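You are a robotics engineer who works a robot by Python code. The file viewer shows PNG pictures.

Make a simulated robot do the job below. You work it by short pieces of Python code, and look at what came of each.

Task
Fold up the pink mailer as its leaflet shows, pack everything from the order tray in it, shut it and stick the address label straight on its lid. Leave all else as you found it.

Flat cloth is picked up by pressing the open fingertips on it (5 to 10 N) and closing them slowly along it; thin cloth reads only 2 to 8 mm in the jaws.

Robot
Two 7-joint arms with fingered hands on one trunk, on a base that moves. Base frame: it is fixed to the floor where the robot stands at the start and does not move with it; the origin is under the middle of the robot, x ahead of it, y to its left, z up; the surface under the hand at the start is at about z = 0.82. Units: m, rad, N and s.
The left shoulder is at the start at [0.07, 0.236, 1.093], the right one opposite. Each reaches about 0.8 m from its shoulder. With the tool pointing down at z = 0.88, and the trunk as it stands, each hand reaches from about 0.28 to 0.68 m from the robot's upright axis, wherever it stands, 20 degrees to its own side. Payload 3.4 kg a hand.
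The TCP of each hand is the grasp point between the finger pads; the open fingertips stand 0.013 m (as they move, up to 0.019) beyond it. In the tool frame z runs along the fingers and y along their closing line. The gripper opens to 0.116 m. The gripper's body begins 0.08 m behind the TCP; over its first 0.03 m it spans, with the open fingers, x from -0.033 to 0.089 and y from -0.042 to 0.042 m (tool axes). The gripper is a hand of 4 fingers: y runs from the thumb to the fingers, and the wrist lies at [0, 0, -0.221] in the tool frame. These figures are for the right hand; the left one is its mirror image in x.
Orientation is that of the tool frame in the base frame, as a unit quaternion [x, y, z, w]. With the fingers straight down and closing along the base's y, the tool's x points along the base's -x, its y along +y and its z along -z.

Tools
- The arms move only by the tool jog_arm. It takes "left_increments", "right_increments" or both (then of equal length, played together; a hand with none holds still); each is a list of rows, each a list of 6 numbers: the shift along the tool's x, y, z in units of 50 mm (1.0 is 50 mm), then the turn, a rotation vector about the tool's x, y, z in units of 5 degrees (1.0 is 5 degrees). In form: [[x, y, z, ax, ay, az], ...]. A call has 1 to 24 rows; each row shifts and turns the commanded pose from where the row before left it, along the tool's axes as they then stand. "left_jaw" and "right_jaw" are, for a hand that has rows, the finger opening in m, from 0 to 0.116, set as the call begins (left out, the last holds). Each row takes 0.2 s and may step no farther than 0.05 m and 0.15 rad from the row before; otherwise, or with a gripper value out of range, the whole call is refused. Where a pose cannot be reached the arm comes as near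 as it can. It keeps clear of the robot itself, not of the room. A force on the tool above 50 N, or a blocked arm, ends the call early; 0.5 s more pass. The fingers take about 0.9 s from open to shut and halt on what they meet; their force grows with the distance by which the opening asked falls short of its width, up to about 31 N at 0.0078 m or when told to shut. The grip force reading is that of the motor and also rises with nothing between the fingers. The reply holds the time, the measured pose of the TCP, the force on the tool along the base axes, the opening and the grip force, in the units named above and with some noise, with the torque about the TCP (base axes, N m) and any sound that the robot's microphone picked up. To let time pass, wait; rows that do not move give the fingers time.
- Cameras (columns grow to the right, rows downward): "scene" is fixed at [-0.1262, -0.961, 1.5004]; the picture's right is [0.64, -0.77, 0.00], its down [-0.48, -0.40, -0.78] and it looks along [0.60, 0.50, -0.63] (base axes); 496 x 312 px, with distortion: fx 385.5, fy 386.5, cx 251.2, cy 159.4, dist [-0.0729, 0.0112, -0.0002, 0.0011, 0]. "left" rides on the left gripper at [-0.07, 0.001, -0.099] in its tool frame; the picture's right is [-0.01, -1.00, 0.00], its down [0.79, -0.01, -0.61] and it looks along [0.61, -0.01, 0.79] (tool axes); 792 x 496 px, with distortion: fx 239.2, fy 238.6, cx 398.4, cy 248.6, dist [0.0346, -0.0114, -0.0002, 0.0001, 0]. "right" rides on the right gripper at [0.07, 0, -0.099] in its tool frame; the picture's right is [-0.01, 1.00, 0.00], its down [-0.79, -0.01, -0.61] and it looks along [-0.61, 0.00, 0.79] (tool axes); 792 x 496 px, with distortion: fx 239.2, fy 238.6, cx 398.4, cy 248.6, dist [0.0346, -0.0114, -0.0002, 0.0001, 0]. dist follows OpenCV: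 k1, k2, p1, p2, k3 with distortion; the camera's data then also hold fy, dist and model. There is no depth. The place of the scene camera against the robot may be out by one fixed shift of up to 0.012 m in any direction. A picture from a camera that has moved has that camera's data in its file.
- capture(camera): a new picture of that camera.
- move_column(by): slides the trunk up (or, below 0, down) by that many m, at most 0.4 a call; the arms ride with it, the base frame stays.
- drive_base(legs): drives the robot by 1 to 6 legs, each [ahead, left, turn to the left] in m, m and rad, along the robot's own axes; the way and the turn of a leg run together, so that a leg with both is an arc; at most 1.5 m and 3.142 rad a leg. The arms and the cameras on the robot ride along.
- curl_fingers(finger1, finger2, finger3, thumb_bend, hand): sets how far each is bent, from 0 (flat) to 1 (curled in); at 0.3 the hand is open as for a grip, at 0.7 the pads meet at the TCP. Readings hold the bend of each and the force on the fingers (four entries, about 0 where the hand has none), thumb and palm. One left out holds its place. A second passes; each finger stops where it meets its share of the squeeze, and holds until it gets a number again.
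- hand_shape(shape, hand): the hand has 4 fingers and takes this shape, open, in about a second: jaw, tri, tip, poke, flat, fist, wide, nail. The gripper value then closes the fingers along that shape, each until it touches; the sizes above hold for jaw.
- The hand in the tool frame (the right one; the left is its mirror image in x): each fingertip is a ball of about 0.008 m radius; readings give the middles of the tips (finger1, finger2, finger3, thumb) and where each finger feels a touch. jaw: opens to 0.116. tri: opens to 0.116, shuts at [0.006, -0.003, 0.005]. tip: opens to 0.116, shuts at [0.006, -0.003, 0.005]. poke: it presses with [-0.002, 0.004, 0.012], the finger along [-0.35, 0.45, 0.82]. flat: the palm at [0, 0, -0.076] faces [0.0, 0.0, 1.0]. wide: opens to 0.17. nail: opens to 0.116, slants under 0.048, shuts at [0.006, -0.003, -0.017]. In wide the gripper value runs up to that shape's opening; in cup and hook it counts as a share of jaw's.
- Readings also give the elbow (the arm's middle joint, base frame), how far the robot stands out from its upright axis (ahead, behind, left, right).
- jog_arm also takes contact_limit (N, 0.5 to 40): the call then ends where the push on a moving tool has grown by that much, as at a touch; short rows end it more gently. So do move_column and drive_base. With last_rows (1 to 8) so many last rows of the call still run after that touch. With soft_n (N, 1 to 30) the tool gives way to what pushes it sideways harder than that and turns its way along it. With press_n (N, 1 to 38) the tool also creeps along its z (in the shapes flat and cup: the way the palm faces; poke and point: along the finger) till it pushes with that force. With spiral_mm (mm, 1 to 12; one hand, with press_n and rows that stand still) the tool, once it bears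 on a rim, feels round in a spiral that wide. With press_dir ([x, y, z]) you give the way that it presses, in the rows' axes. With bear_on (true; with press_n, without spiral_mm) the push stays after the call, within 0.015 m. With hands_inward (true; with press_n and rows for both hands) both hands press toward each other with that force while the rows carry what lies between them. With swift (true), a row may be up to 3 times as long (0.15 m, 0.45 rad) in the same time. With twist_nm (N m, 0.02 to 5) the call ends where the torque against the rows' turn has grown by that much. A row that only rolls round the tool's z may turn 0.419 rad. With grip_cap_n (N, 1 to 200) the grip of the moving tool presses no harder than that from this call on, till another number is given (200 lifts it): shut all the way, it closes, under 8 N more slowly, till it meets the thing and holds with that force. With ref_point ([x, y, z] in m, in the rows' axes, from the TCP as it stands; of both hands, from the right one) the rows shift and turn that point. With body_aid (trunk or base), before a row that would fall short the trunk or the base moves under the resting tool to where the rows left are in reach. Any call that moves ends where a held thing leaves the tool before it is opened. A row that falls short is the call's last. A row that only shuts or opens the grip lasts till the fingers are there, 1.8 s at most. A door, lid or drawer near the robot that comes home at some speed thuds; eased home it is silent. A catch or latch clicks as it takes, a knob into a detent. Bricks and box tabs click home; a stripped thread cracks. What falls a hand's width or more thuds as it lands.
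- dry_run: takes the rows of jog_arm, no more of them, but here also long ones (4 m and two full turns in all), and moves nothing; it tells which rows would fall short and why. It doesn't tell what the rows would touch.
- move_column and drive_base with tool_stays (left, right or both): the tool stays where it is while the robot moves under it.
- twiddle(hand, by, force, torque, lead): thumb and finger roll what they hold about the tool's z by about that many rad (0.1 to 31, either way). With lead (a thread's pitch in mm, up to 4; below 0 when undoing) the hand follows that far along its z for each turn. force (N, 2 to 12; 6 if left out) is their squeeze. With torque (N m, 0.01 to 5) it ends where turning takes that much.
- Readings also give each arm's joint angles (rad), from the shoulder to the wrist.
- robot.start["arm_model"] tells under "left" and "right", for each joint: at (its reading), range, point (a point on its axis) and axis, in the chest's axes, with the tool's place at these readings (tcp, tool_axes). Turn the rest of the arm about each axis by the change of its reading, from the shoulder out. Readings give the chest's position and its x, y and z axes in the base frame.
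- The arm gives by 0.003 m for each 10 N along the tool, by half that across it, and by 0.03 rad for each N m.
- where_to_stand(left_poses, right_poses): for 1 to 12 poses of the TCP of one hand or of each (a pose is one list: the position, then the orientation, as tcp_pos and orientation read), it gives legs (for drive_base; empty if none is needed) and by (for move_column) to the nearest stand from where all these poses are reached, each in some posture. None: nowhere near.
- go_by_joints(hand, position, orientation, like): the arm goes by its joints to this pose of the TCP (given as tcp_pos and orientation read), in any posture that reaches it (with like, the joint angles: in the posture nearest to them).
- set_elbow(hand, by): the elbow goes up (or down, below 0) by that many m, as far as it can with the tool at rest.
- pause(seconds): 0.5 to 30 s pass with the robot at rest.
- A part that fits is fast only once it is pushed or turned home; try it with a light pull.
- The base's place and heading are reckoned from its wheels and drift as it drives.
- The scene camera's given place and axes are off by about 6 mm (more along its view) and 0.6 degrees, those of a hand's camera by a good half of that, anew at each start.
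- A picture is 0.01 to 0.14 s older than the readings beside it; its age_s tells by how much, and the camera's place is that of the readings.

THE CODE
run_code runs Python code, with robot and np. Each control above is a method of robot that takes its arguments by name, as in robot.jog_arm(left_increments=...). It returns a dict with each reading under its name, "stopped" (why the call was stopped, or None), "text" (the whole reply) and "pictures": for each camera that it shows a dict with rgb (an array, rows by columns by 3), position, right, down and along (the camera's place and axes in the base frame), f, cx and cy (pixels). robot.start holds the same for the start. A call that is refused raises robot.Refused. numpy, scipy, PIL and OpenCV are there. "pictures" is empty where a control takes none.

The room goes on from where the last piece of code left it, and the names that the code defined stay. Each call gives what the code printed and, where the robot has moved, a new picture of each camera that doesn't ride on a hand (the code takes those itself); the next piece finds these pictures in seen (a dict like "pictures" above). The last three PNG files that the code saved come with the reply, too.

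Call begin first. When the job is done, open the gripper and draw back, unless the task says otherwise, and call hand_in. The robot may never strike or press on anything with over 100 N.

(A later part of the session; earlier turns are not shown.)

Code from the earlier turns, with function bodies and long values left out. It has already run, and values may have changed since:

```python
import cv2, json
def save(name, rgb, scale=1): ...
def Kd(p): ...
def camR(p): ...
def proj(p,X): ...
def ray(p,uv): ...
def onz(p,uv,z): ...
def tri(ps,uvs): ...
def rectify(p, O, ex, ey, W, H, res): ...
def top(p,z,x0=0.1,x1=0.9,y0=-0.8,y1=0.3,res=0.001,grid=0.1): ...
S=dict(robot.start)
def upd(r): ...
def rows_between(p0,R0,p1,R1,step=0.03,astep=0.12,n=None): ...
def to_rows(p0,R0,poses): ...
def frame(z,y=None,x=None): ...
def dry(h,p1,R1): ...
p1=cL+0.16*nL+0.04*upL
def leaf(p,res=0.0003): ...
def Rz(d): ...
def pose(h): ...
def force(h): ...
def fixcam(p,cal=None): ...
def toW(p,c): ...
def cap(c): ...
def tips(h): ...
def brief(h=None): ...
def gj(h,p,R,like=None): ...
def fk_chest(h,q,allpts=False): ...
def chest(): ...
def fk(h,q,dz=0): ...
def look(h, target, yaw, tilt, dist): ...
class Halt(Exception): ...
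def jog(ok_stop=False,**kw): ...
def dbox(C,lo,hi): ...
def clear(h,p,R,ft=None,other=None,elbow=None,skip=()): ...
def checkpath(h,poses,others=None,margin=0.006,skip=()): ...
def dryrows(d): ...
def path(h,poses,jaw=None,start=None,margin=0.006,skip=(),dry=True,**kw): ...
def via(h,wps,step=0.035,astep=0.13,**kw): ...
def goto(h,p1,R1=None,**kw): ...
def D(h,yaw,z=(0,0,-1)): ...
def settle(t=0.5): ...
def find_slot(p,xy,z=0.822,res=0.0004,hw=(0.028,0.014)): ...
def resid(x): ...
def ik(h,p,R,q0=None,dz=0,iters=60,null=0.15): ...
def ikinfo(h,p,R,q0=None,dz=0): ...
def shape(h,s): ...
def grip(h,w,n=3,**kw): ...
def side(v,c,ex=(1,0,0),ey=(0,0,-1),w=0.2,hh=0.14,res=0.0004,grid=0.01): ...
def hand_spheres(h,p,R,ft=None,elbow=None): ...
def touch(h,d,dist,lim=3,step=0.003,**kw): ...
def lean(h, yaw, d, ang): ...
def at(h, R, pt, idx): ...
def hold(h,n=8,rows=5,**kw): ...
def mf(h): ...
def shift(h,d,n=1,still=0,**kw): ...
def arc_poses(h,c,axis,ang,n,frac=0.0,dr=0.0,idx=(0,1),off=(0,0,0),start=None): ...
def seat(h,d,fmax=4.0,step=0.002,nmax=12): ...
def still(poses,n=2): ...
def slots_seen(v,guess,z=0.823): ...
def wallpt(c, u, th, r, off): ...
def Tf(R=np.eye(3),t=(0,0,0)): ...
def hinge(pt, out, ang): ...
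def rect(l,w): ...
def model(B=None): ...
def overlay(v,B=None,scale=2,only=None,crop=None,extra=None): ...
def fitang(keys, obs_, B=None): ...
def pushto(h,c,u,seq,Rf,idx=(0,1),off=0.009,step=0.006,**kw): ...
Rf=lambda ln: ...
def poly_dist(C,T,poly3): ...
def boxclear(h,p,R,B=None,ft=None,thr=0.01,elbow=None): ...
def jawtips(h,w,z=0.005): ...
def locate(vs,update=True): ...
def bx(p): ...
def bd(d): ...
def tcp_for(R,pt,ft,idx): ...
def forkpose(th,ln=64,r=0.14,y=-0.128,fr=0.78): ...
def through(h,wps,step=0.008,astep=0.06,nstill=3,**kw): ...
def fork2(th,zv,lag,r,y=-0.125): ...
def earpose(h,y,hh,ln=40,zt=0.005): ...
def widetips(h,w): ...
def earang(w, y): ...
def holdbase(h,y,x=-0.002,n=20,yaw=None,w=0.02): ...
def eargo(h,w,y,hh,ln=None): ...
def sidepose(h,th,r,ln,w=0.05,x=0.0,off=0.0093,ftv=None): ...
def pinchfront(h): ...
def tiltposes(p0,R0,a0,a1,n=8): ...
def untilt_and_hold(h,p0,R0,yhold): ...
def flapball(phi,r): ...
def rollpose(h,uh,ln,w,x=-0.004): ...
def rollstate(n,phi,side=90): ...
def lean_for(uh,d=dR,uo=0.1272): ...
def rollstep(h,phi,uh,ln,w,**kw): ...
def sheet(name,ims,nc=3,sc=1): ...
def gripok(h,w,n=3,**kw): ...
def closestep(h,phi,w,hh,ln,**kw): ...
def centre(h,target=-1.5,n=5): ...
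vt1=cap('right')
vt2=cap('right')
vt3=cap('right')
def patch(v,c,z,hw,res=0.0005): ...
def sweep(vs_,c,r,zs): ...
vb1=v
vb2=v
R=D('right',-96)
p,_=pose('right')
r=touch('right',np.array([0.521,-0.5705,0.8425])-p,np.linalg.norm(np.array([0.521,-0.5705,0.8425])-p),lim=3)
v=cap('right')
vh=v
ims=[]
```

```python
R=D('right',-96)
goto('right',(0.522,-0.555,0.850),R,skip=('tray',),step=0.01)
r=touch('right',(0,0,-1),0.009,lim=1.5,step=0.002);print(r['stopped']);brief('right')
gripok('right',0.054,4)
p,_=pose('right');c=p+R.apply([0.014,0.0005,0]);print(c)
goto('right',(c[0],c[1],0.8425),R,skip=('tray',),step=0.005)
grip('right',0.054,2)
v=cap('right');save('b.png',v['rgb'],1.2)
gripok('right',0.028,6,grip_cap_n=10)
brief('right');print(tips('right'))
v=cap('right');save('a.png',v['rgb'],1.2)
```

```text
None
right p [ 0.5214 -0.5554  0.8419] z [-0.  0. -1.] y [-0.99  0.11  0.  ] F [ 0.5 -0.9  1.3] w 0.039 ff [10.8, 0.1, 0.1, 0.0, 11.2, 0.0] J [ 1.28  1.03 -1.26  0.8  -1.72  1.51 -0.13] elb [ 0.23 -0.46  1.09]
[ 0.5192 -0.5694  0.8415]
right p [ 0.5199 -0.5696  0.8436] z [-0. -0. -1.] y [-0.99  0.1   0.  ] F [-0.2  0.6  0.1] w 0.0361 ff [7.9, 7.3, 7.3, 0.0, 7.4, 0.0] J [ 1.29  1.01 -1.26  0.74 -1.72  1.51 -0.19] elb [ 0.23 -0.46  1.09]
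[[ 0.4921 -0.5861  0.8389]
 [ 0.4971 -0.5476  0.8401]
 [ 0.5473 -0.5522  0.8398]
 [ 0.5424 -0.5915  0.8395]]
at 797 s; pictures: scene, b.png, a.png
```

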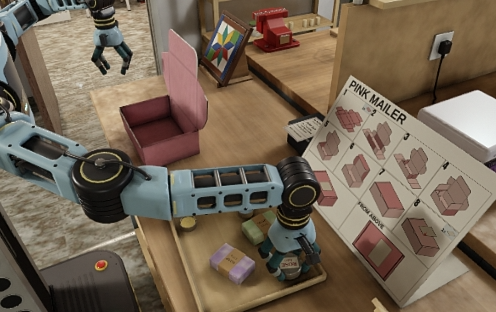

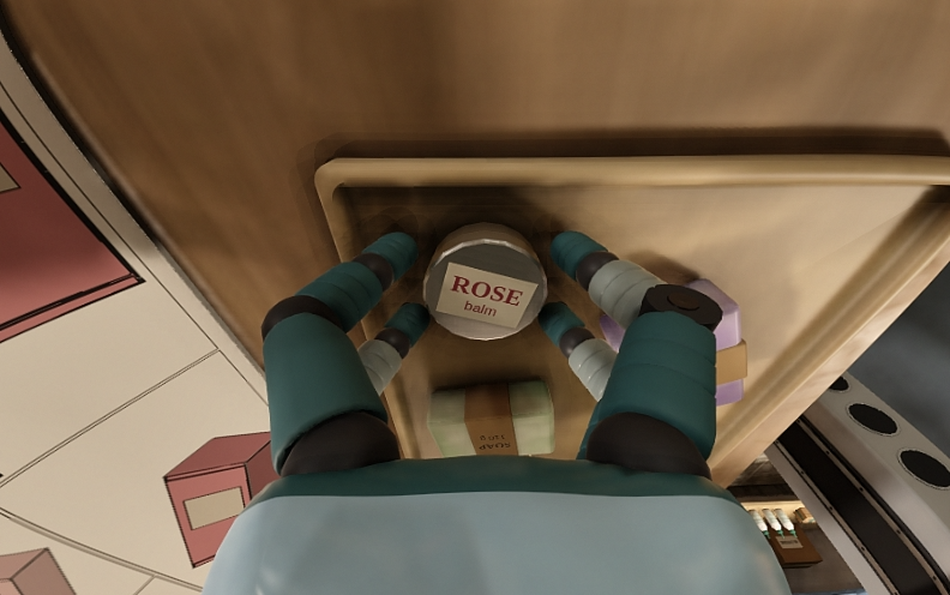

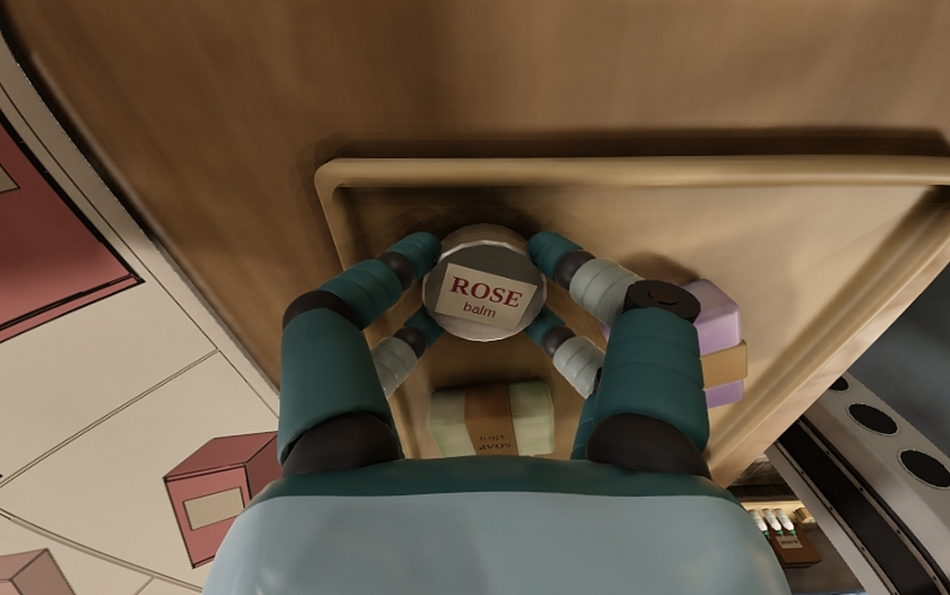

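```python
def boxpath(h,wps,ft=None,thr=0.012,B=None,ign=('base',)):
    p0,R0=pose(h);worst={}
    for p,R in wps:
        p=np.array(p,float)
        for q,Q in rows_between(p0,R0,p,R,0.01,0.06):
            for k,v in boxclear(h,q,Q,B=B,ft=ft,thr=thr).items():
                if k in ign: continue
                if k not in worst or v[0]<worst[k][0]: worst[k]=(v[0],v[1],q.round(3).tolist())
        p0,R0=p,R
    return worst
def safe(h,wps,mn=0.004,ign=('base',),**kw):
    w=boxpath(h,wps,ign=ign)
    if w: print('box clearance',w)
    if w and min(v[0] for v in w.values())<mn: raise Halt('box clearance')
    return via(h,wps,**kw)
RB=D('right',-90+1.1)
goto('right',(0.515,-0.565,0.90),D('right',-96),skip=('tray',),step=0.02)
safe('right',[((0.47,-0.50,0.95),D('right',-93)),((0.425,-0.25,0.955),RB),((0.428,0.0,0.955),RB)])
grip('right',0.028,2);brief('right')
v=cap('right');vl=cap('left')
save('a.png',overlay(v,scale=2),0.9);save('b.png',overlay(vl,scale=2),0.9)
```

```text
right p [ 0.4262 -0.001   0.9581] z [ 0.  0. -1.] y [-1.   -0.02 -0.  ] F [-0.4  0.6 -0.6] w 0.0353 ff [8.5, 8.2, 8.5, 0.1, 8.1, 0.0] J [ 1.52  0.3  -1.36  1.7  -1.6   1.76  1.36] elb [ 0.34 -0.29  1.12]
at 804 s; pictures: scene, a.png, b.png
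```

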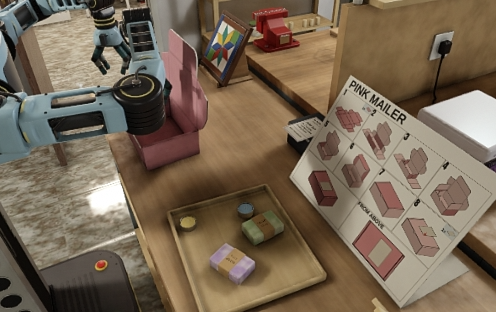

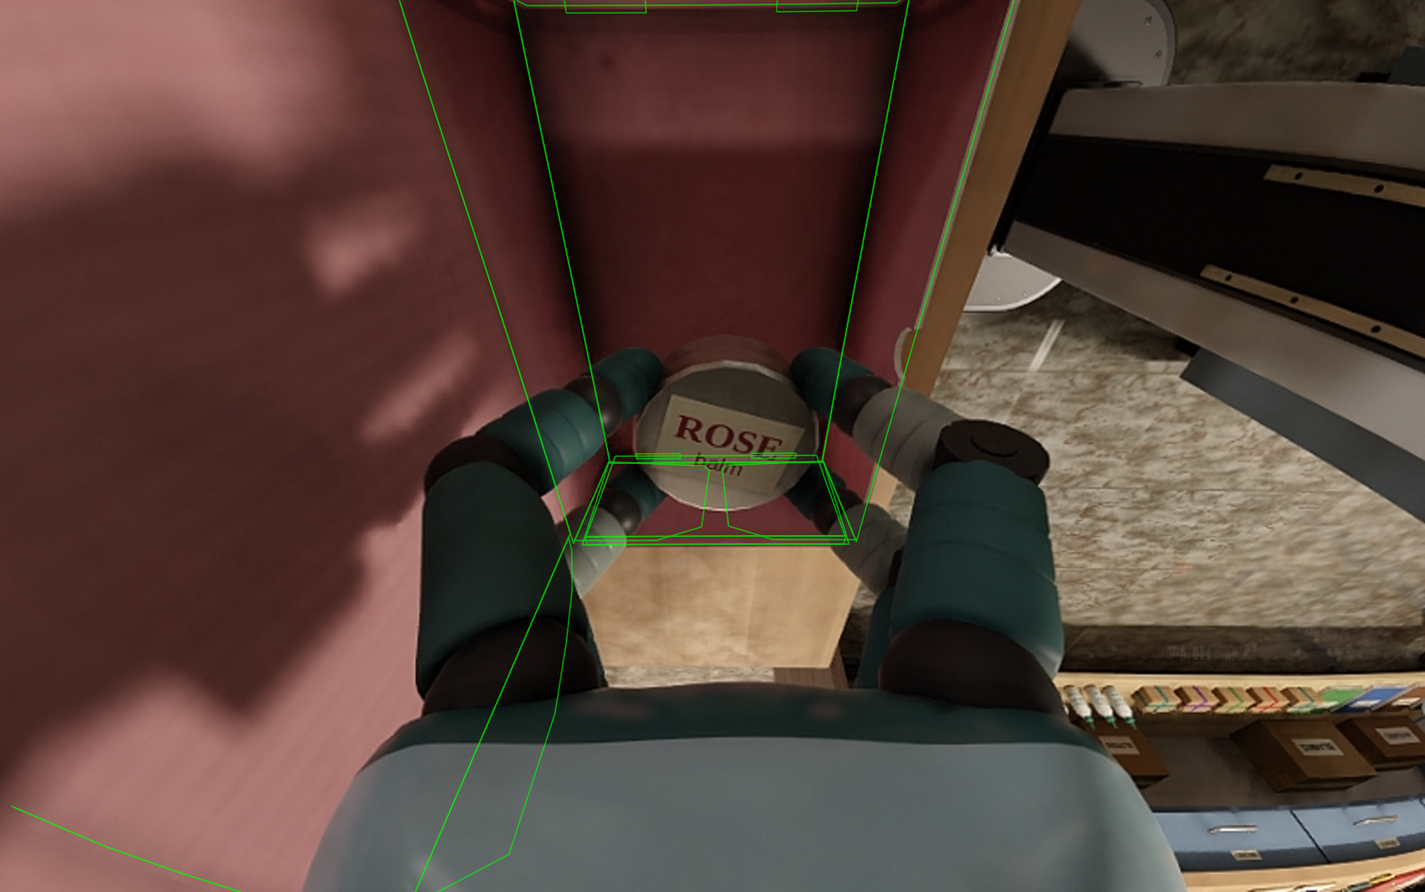

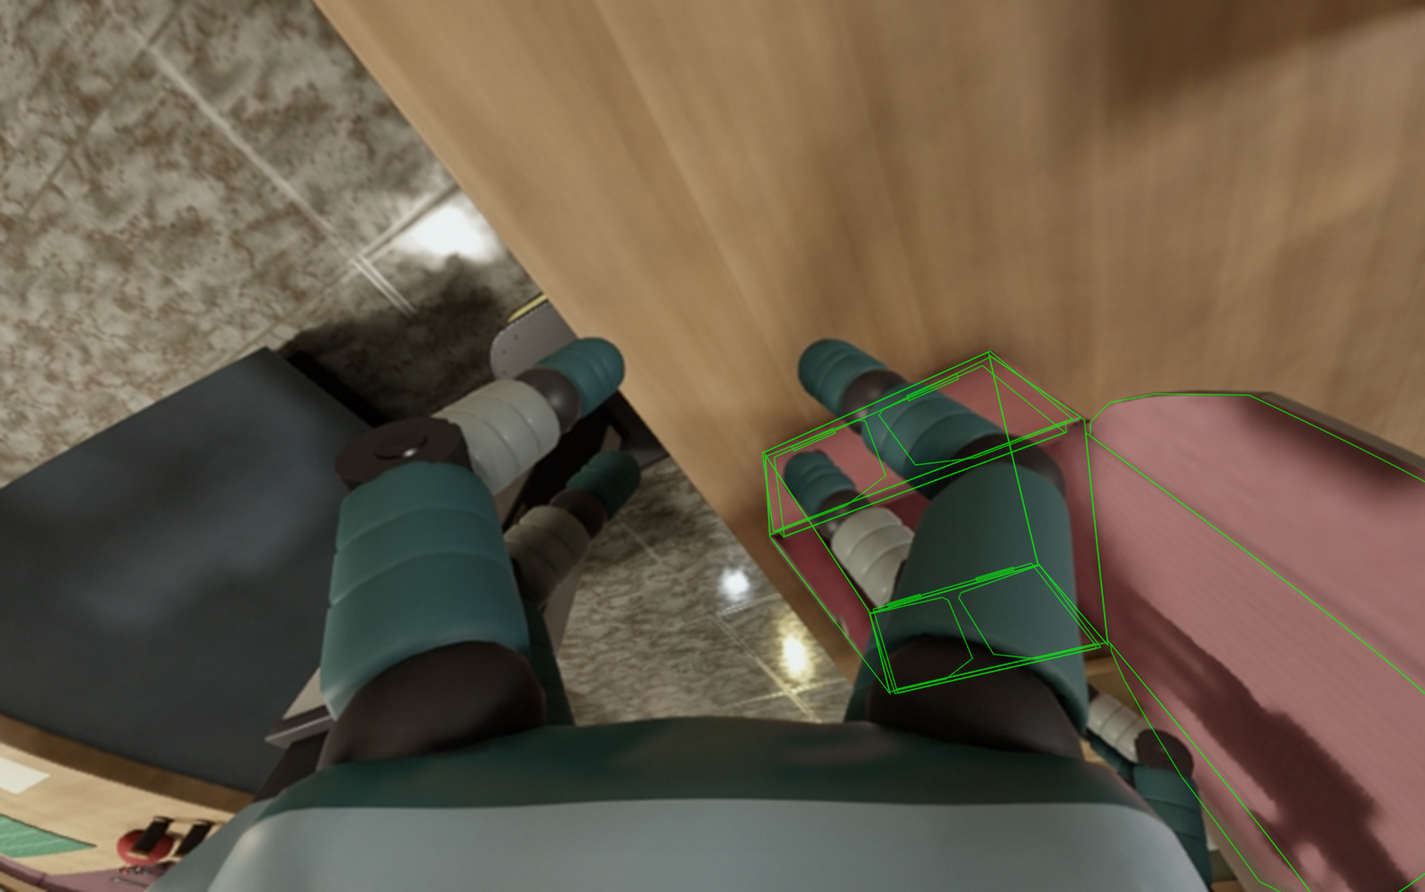

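```python
c=bx([0.008,0,0])
safe('right',[((c[0],c[1],0.92),RB),((c[0],c[1],0.850),RB)],step=0.015)
brief('right')
r=touch('right',(0,0,-1),0.016,lim=1.5,step=0.002);print(r['stopped']);brief('right');print(tips('right'))
gripok('right',0.048,4);brief('right')
p,_=pose('right')
print(boxclear('right',p,RB))
shift('right',(0,0,0.035),3,1)
v=cap('right');save('a.png',overlay(v,scale=2),0.8)
```

```text
box clearance {'lid': (0.0095, 'f', [0.438, 0.003, 0.859]), 'back': (0.009, 'f', [0.438, 0.003, 0.85])}
right p [0.4394 0.0033 0.8475] z [ 0. -0. -1.] y [-1.   -0.02 -0.  ] F [-0.2  1.4  0.1] w 0.0354 ff [9.0, 9.0, 9.9, 0.1, 9.1, 0.1] J [ 1.36  0.29 -1.51  1.62 -1.78  1.58  1.31] elb [ 0.34 -0.29  1.07]
  >> stopped in row 7 (right hand): the force on the tool changed by as much as was asked; the commanded pose now lies on the row's line, as far along as the tool got
stopped in row 7 (right hand): the force on the tool changed by as much as was asked; the commanded pose now lies on the row's line, as far along as the tool got
right p [0.4399 0.0036 0.8394] z [ 0. -0. -1.] y [-1.   -0.02 -0.  ] F [-0.4 -0.3  0.3] w 0.0359 ff [5.9, 6.2, 6.9, 0.0, 6.7, 0.1] J [ 1.35  0.29 -1.52  1.62 -1.79  1.56  1.31] elb [ 0.33 -0.29  1.07]
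[[ 0.4144 -0.0161  0.8352]
 [ 0.4146  0.0227  0.8358]
 [ 0.464   0.0228  0.8356]
 [ 0.465  -0.0134  0.8353]]
right p [0.4398 0.0037 0.8395] z [ 0. -0. -1.] y [-1.   -0.02 -0.  ] F [0.5 0.3 0.6] w 0.0485 ff [0.0, 0.0, 0.1, 0.0, 0.1, 0.1] J [ 1.35  0.29 -1.52  1.62 -1.79  1.56  1.31] elb [ 0.33 -0.29  1.07]
{'base': (0.0031, 'tip'), 'back': (0.0035, 'f'), 'lid': (0.0089, 'f')}
at 811 s; pictures: scene, a.png
```

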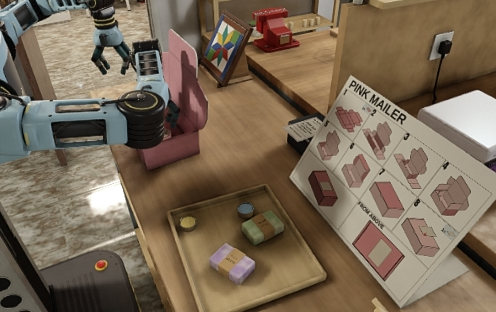

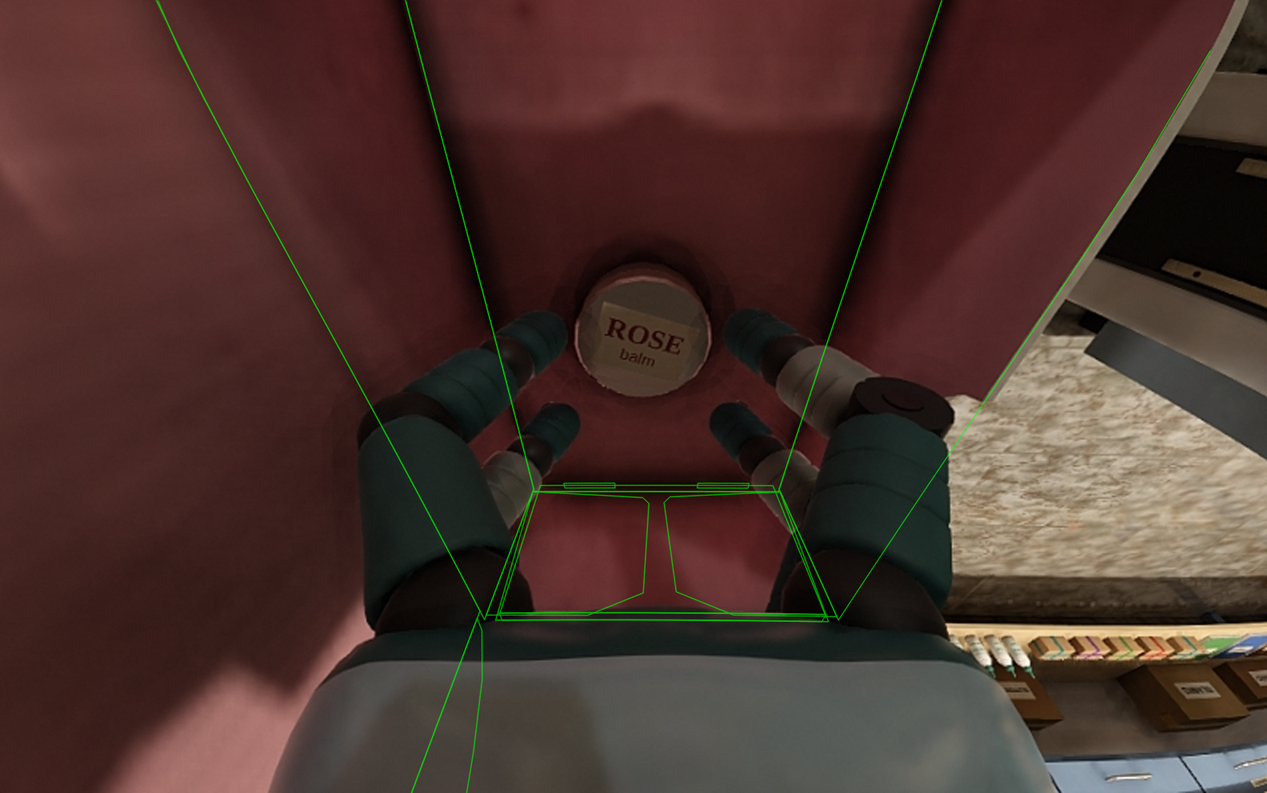

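```python
gripok('right',0.002,5,grip_cap_n=200)
print(np.array(S['right_fingertips']))
Rt=lean('right',-88.9,bd([-1,0,0]),9)
p0=bx([-0.032,0,0]);
safe('right',[((p0[0],p0[1],0.875),Rt),((p0[0],p0[1],0.843),Rt)],step=0.012)
brief('right');print(tips('right'))
p1=bx([0.006,0,0])
safe('right',[((p1[0],p1[1],0.843),RB)],step=0.004,astep=0.02)
grip('right',0.002,2);brief('right');print(tips('right'))
safe('right',[((0.428,0.003,0.85),RB),((0.425,0.0,0.95),RB)],step=0.02)
gripok('right',0.04,3)
v=cap('right');save('a.png',overlay(v,scale=2),0.8)
```

```text
[[ 0.0189  0.0042  0.0041]
 [-0.0197  0.0053  0.0039]
 [-0.0198 -0.0042  0.0048]
 [ 0.0183 -0.0053  0.0033]]
box clearance {'front': (0.0017, 'f', [0.399, 0.002, 0.843])}
Traceback (most recent call last):
  File "code93", line 5, in <module>
    safe('right',[((p0[0],p0[1],0.875),Rt),((p0[0],p0[1],0.843),Rt)],step=0.012)
    ~~~~^^^^^^^^^^^^^^^^^^^^^^^^^^^^^^^^^^^^^^^^^^^^^^^^^^^^^^^^^^^^^^^^^^^^^^^^
  File "code91", line 14, in safe
    if w and min(v[0] for v in w.values())<mn: raise Halt('box clearance')
                                               ^^^^^^^^^^^^^^^^^^^^^^^^^^^
Halt: box clearance
at 814 s; pictures: scene
```

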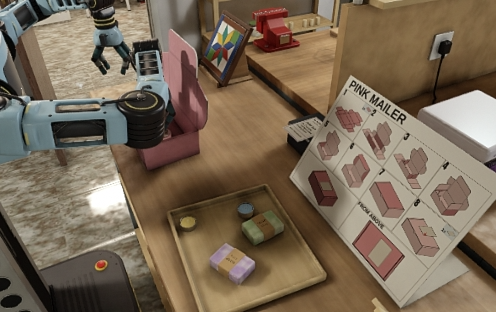

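```python
Rt=lean('right',-88.9,bd([-1,0,0]),14)
p0=bx([-0.031,0,0]);
safe('right',[((p0[0],p0[1],0.875),Rt),((p0[0],p0[1],0.843),Rt)],step=0.012)
brief('right');print(tips('right'))
p1=bx([0.008,0,0])
safe('right',[((p1[0],p1[1],0.843),RB)],step=0.004,astep=0.025)
grip('right',0.002,2);brief('right');print(tips('right'))
safe('right',[((0.428,0.003,0.85),RB),((0.425,0.0,0.95),RB)],step=0.02)
gripok('right',0.04,3)
v=cap('right');save('a.png',overlay(v,scale=2),0.8)
```

```text
box clearance {'front': (0.0068, 'f', [0.4, 0.002, 0.843])}
right p [0.3997 0.0016 0.8449] z [-0.25 -0.   -0.97] y [-0.97 -0.02  0.25] F [-1.7  0.2  5.3] w 0.0002 ff [0.0, 0.0, 4.1, 0.0, 1.3, 0.0] J [ 1.31  0.27 -1.47  1.54 -1.59  1.67  1.26] elb [ 0.33 -0.28  1.06]
[[ 0.395  -0.0174  0.8419]
 [ 0.3931  0.0212  0.8425]
 [ 0.4021  0.0215  0.8393]
 [ 0.4044 -0.0166  0.8403]]
right p [0.4382 0.0034 0.8424] z [-0.   -0.01 -1.  ] y [-1.   -0.02  0.  ] F [ 0.4  0.  -0.2] w 0.0002 ff [0.0, 0.0, 0.0, 0.0, 0.0, 0.1] J [ 1.35  0.28 -1.52  1.61 -1.78  1.57  1.31] elb [ 0.34 -0.28  1.07]
[[ 0.4339 -0.0155  0.8376]
 [ 0.4321  0.0225  0.837 ]
 [ 0.4426  0.0214  0.8377]
 [ 0.4446 -0.0147  0.8382]]
at 823 s; pictures: scene, a.png
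```

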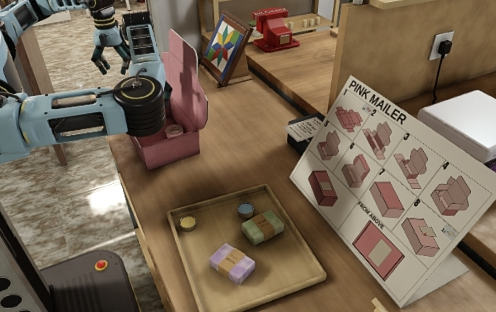

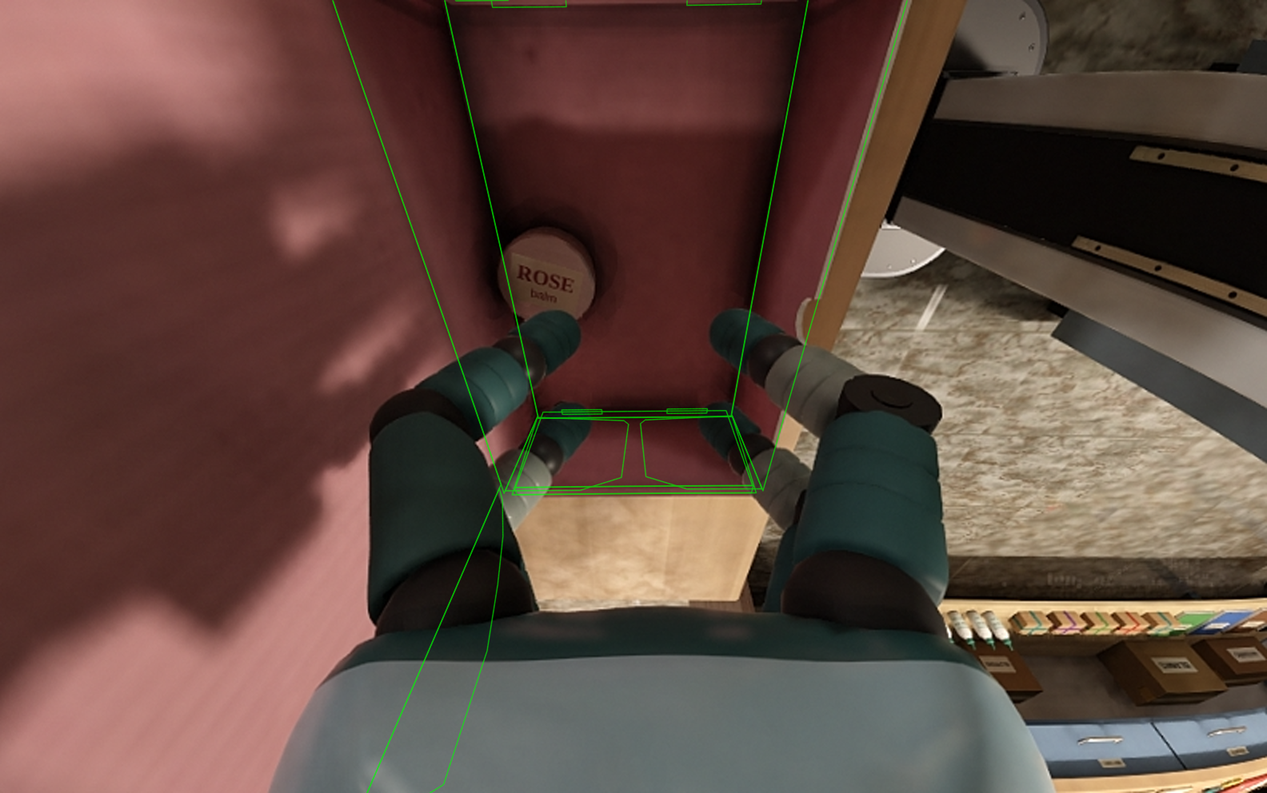

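```python
def blob(v,z,c,hw,maskf,res=0.00025):
    im=patch(v,c,z,hw,res);m=maskf(im.astype(int)).astype(np.uint8)
    m=cv2.morphologyEx(m,cv2.MORPH_CLOSE,np.ones((9,9),np.uint8));m=cv2.morphologyEx(m,cv2.MORPH_OPEN,np.ones((7,7),np.uint8))
    cs,_=cv2.findContours(m,cv2.RETR_EXTERNAL,cv2.CHAIN_APPROX_NONE);cc=max(cs,key=cv2.contourArea)
    (u,w),r=cv2.minEnclosingCircle(cc)
    im=im.copy();cv2.circle(im,(int(u),int(w)),int(r),(0,255,0),1)
    return np.array([c[0]+hw-w*res,c[1]+hw-u*res,z]),r*res,im
def mark(v,z,c,hw=0.05,res=0.00025,circ=(),pts=(),polys=()):
    im=patch(v,c,z,hw,res).copy();P=lambda q:(int(round((c[1]+hw-q[1])/res)),int(round((c[0]+hw-q[0])/res)))
    for q,r in circ: cv2.circle(im,P(q),int(r/res),(0,255,0),1,cv2.LINE_AA)
    for q in pts: cv2.drawMarker(im,P(q),(255,255,0),cv2.MARKER_CROSS,10,1)
    for pl in polys: cv2.polylines(im,[np.array([P(q) for q in pl])],True,(0,255,0),1,cv2.LINE_AA)
    return im
safe('right',[((0.42,-0.25,0.955),RB),((0.415,-0.36,0.94),D('right',-135)),((0.415,-0.362,0.92),D('right',-185))],jaw=0.048)
grip('right',0.048,2);brief('right')
vy=cap('right')
yel=lambda im:(im[...,1]>0.80*im[...,0])&(im[...,2]<0.55*im[...,1])&(im[...,1]>np.percentile(im[...,1],60))
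ims=[]
for q in (vy,vt3,vt2):
    for z in (0.838,0.842):
        c_,r_,im=blob(q,z,(0.383,-0.362),0.04,yel);print(c_,r_);ims.append(im)
sheet('b.png',ims,2)
save('a.png',vy['rgb'],1.3)
```

```text
right p [ 0.4132 -0.3624  0.9178] z [ 0.  0. -1.] y [0.09 1.   0.  ] F [0.6 0.2 0. ] w 0.0473 ff [0.1, 0.0, 0.1, 0.0, 0.0, 0.0] J [ 1.28  1.41 -1.22  1.99 -1.58  1.65  2.23] elb [ 0.14 -0.5   1.12]
[ 0.3834 -0.3603  0.838 ] 0.016570722579956055
[ 0.3821 -0.3603  0.842 ] 0.016084598541259765
[ 0.3825 -0.3589  0.838 ] 0.016169536590576173
[ 0.3841 -0.3604  0.842 ] 0.015954060554504396
[ 0.3818 -0.3577  0.838 ] 0.016415565490722657
[ 0.3826 -0.36    0.842 ] 0.01626011848449707
at 829 s; pictures: scene, b.png, a.png
```

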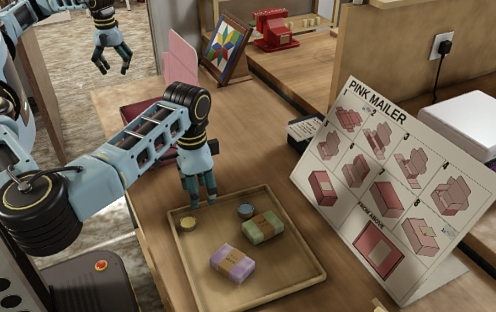

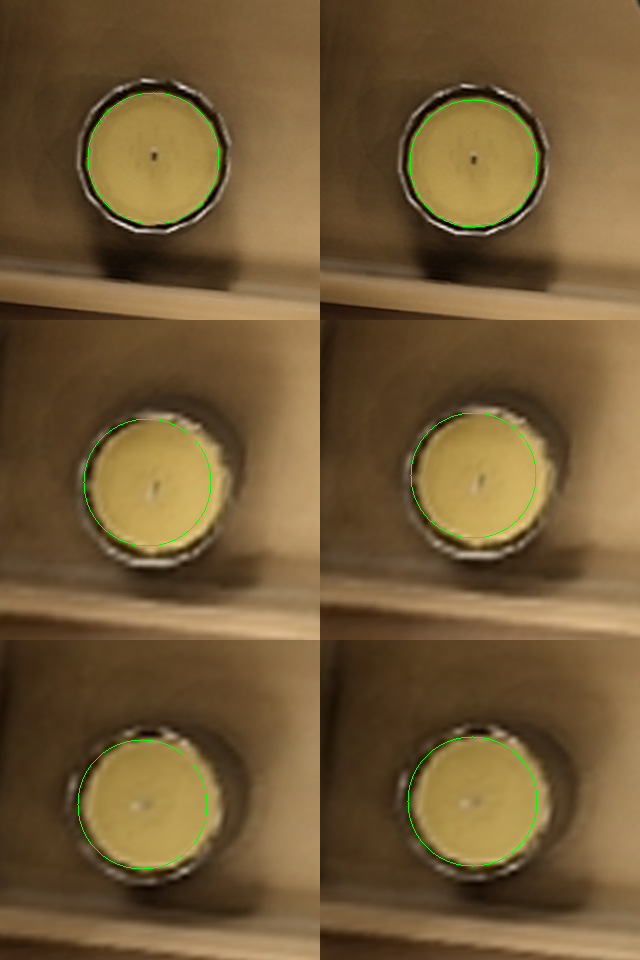

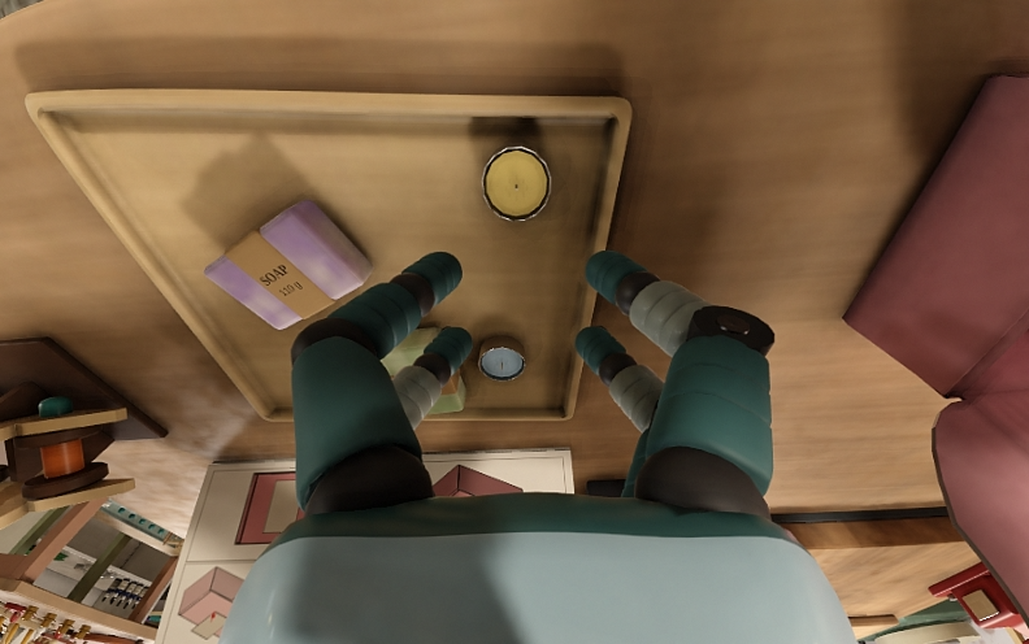

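```python
R=D('right',-185)
c=np.array([0.3825,-0.3605,0]);p=c-R.apply([0.0175,0,0])
goto('right',(p[0],p[1],0.865),R,jaw=0.046,skip=('tray',),step=0.015)
grip('right',0.046,2)
q,_=pose('right');t=np.array([p[0],p[1],0.836])
r=touch('right',t-q,np.linalg.norm(t-q),lim=2,step=0.0025);brief('right');print(tips('right'))
v=cap('right');save('a.png',v['rgb'],1.3)
```

```text
>> stopped in row 12 (right hand): the force on the tool changed by as much as was asked; the commanded pose now lies on the row's line, as far along as the tool got
right p [ 0.3985 -0.3633  0.8405] z [ 0.  0. -1.] y [0.09 1.   0.  ] F [-0.3  0.8  0.3] w 0.0466 ff [0.1, 0.0, 0.0, 0.1, 0.1, 0.0] J [ 1.13  1.44 -1.31  2.02 -1.7   1.43  2.24] elb [ 0.13 -0.5   1.11]
[[ 0.3821 -0.3304  0.8364]
 [ 0.4206 -0.334   0.8356]
 [ 0.415  -0.3958  0.8359]
 [ 0.3785 -0.393   0.8368]]
at 834 s; pictures: scene, a.png
```

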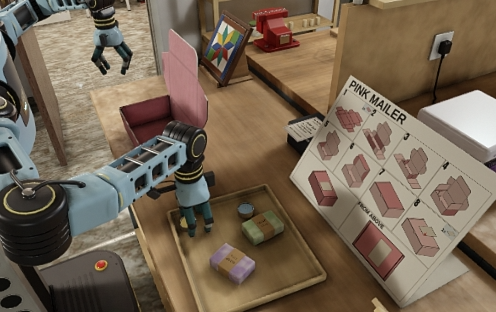

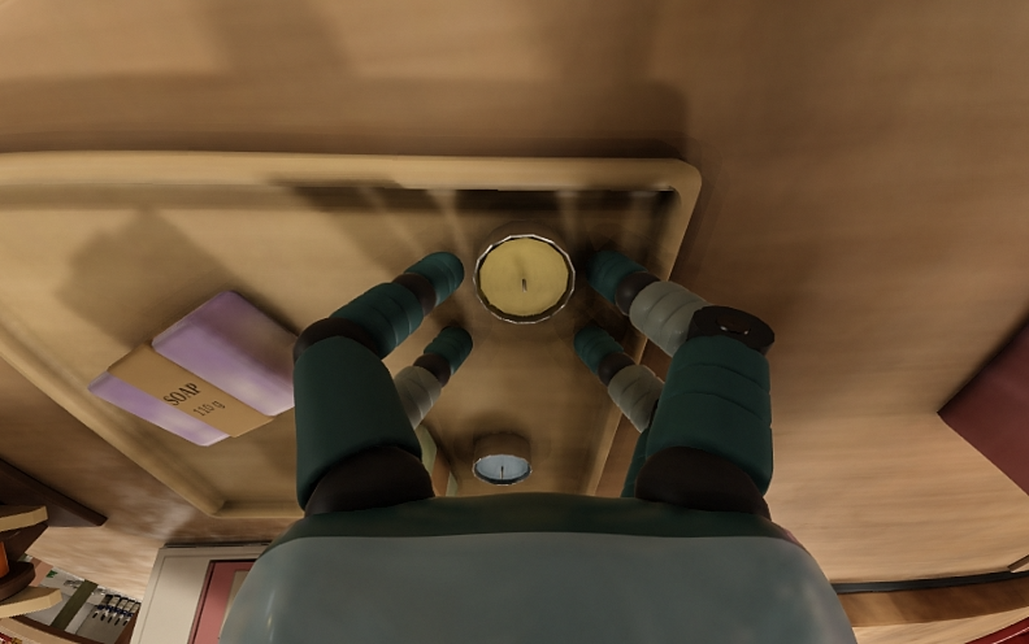

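```python
shift('right',(0.0008,0.0005,0.0004),1,1)
gripok('right',0.028,6,grip_cap_n=6)
brief('right');print(tips('right'));print(np.array(S['right_fingertips']))
zpick=pose('right')[0][2]
shift('right',(0.003,-0.003,0.03),5,2);brief('right')
v=cap('right');save('a.png',v['rgb'],1.3)
```

```text
right p [ 0.3998 -0.3626  0.8409] z [ 0.  0. -1.] y [0.09 1.   0.  ] F [0.7 0.5 0.6] w 0.0296 ff [5.9, 0.1, 0.2, 0.1, 5.9, 0.0] J [ 1.13  1.44 -1.31  2.02 -1.7   1.43  2.24] elb [ 0.13 -0.5   1.11]
[[ 0.3829 -0.3367  0.8376]
 [ 0.4197 -0.3515  0.8393]
 [ 0.4176 -0.3779  0.8386]
 [ 0.38   -0.3844  0.8369]]
[[ 0.0191  0.0244  0.0033]
 [-0.0189  0.0128  0.0016]
 [-0.019  -0.0137  0.0023]
 [ 0.0179 -0.0234  0.004 ]]
right p [ 0.4032 -0.366   0.8711] z [ 0.  0. -1.] y [0.09 1.   0.  ] F [-0.4 -0.  -0.9] w 0.0296 ff [5.8, 0.0, 0.1, 0.0, 5.8, 0.0] J [ 1.17  1.45 -1.26  2.02 -1.65  1.51  2.22] elb [ 0.13 -0.51  1.12]
at 838 s; pictures: scene, a.png
```

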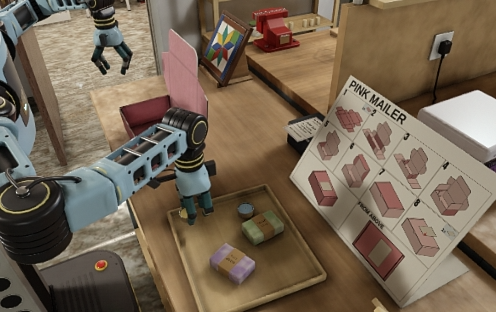

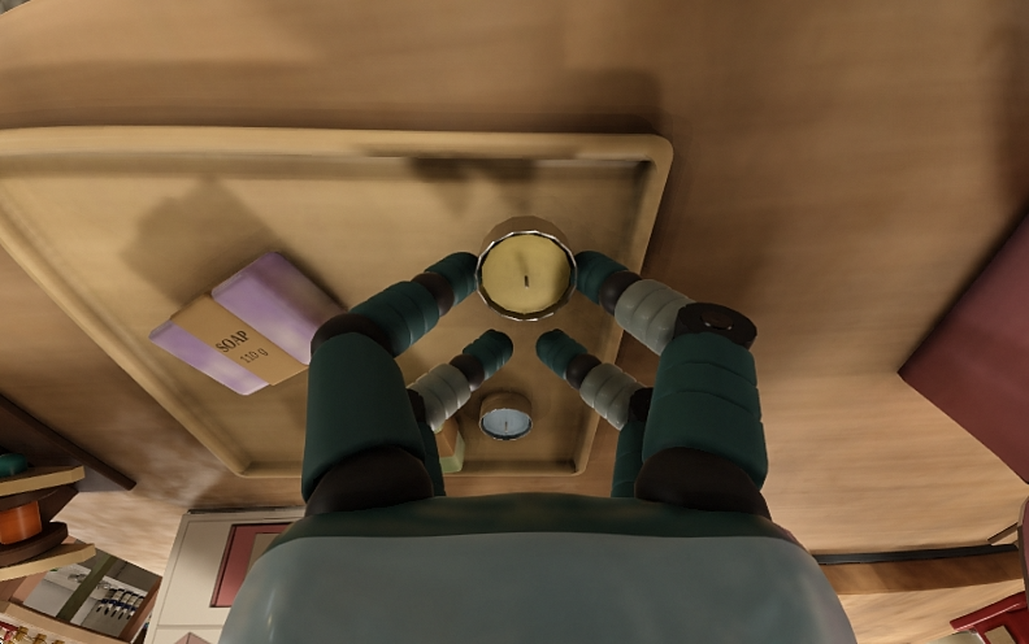

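```python
RA=D('right',1.1)
goto('right',(0.42,-0.38,0.90),D('right',-185),skip=('tray',))
safe('right',[((0.42,-0.38,0.94),D('right',-120)),((0.41,-0.32,0.95),D('right',-60)),((0.40,-0.2,0.95),RA),((0.405,0.003,0.95),RA)])
v=cap('right');save('b.png',overlay(v,scale=2),0.7)
c=bx([-0.0025,0,0]);p=c-RA.apply([0.018,0,0])
safe('right',[((p[0],p[1],0.90),RA),((p[0],p[1],0.848),RA)],step=0.012)
q,_=pose('right');t=np.array([p[0],p[1],0.833])
r=touch('right',t-q,np.linalg.norm(t-q),lim=1.5,step=0.002);brief('right');print(tips('right'))
v=cap('right');save('a.png',overlay(v,scale=2),0.7)
```

```text
box clearance {'lid': (0.0096, 'cam', [0.41, 0.003, 0.848])}
  >> stopped in row 8 (right hand): the force on the tool changed by as much as was asked; the commanded pose now lies on the row's line, as far along as the tool got
right p [0.4089 0.0018 0.8379] z [ 0.  0. -1.] y [ 0.02 -1.   -0.  ] F [-0.1 -0.1  0. ] w 0.0298 ff [6.3, 0.1, 0.0, 0.0, 6.5, 0.0] J [ 1.36  0.32 -1.56  1.74 -1.78  1.54 -0.17] elb [ 0.33 -0.3   1.07]
[[ 0.4286 -0.0222  0.8346]
 [ 0.3903 -0.0115  0.8362]
 [ 0.3896  0.015   0.8356]
 [ 0.4263  0.0256  0.834 ]]
at 852 s; pictures: scene, b.png, a.png
```

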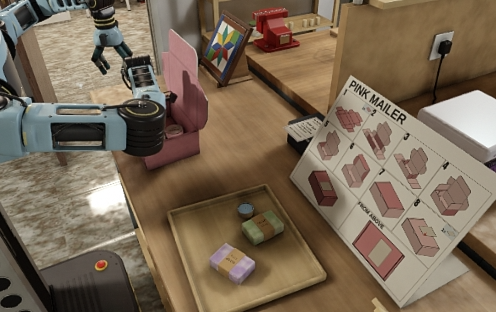

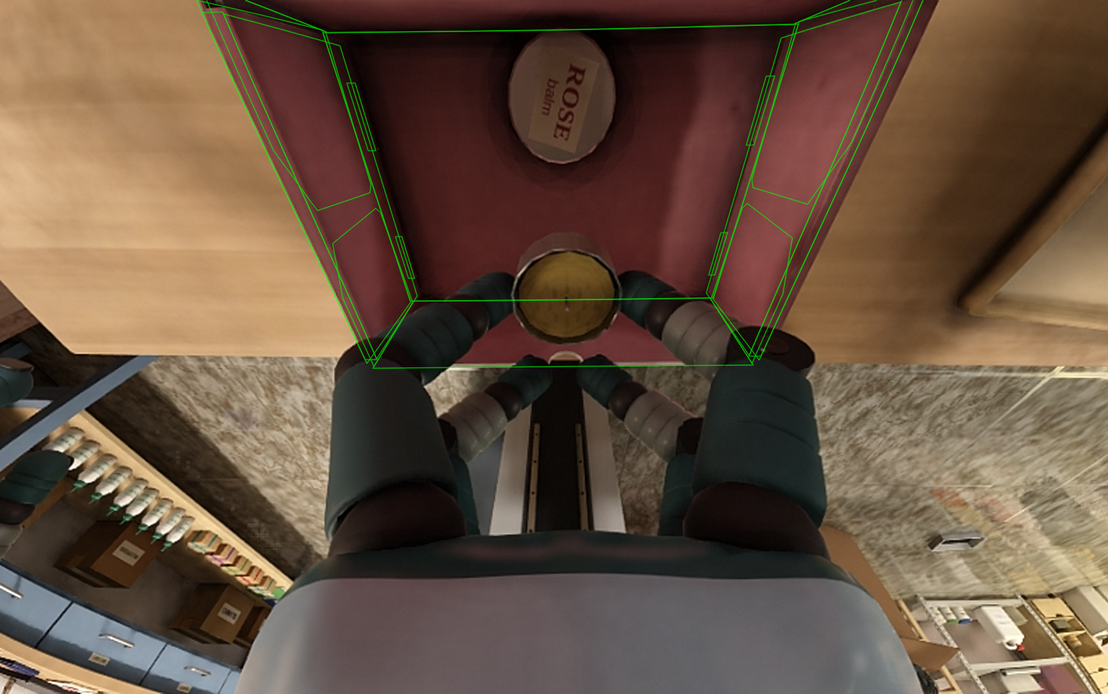

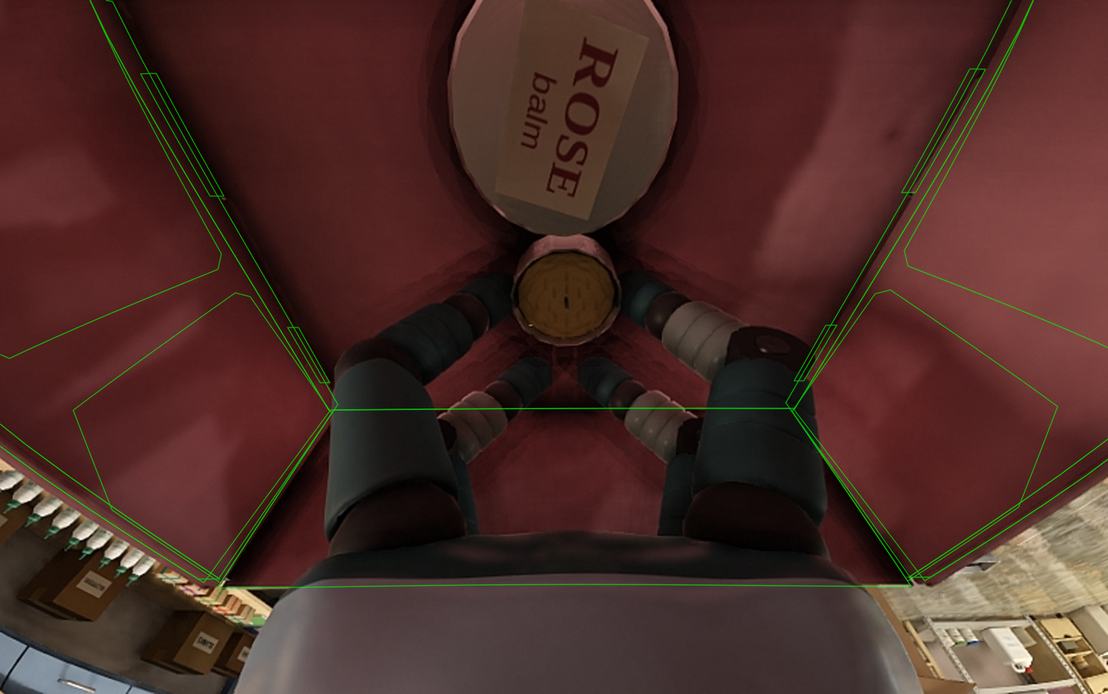

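```python
shift('right',(0.004,0.001,0),2,2)
gripok('right',0.046,4)
safe('right',[((0.409,0.003,0.87),RA),((0.405,0.003,0.95),RA)],step=0.02)
v=cap('right');vbox1=v
ims=[mark(v,0.847,(0.44,0.003),0.09,0.0004,circ=[((0.475,0.003),0.0255)]),mark(v,0.839,(0.44,0.003),0.09,0.0004,circ=[((0.43,0.003),0.019)])]
safe('right',[((0.40,-0.22,0.95),RA),((0.48,-0.36,0.94),D('right',-50)),((0.515,-0.385,0.91),D('right',-92))],jaw=0.036)
grip('right',0.036,2);brief('right')
vu=cap('right')
blu=lambda im:(im[...,2]>1.05*im[...,0])&(im[...,2]>0.9*im[...,1])&(im[...,1]<1.45*im[...,0]+10)
for q in (vu,vt3,vt1):
    c_,r_,im=blob(q,0.841,(0.517,-0.387),0.025,blu);print(c_,r_)
ims.append(mark(vu,0.842,(0.517,-0.387),0.09,0.0004,circ=[((0.517,-0.387),0.019)]))
sheet('b.png',ims,3)
save('a.png',vu['rgb'],1.3)
```

```text
box clearance {'lid': (0.0075, 'cam', [0.412, 0.002, 0.845])}
right p [ 0.516  -0.3848  0.9105] z [ 0.  0. -1.] y [-1.    0.03  0.  ] F [-0.   0.4 -0.3] w 0.036 ff [0.1, 0.0, 0.0, 0.0, 0.1, 0.1] J [ 1.41  1.09 -1.34  1.47 -1.65  1.65  0.4 ] elb [ 0.22 -0.47  1.11]
[ 0.5154 -0.3848  0.841 ] 0.01719751739501953
[ 0.5171 -0.3867  0.841 ] 0.01712639045715332
[ 0.5154 -0.3866  0.841 ] 0.016827272415161132
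at 863 s; pictures: scene, b.png, a.png
```

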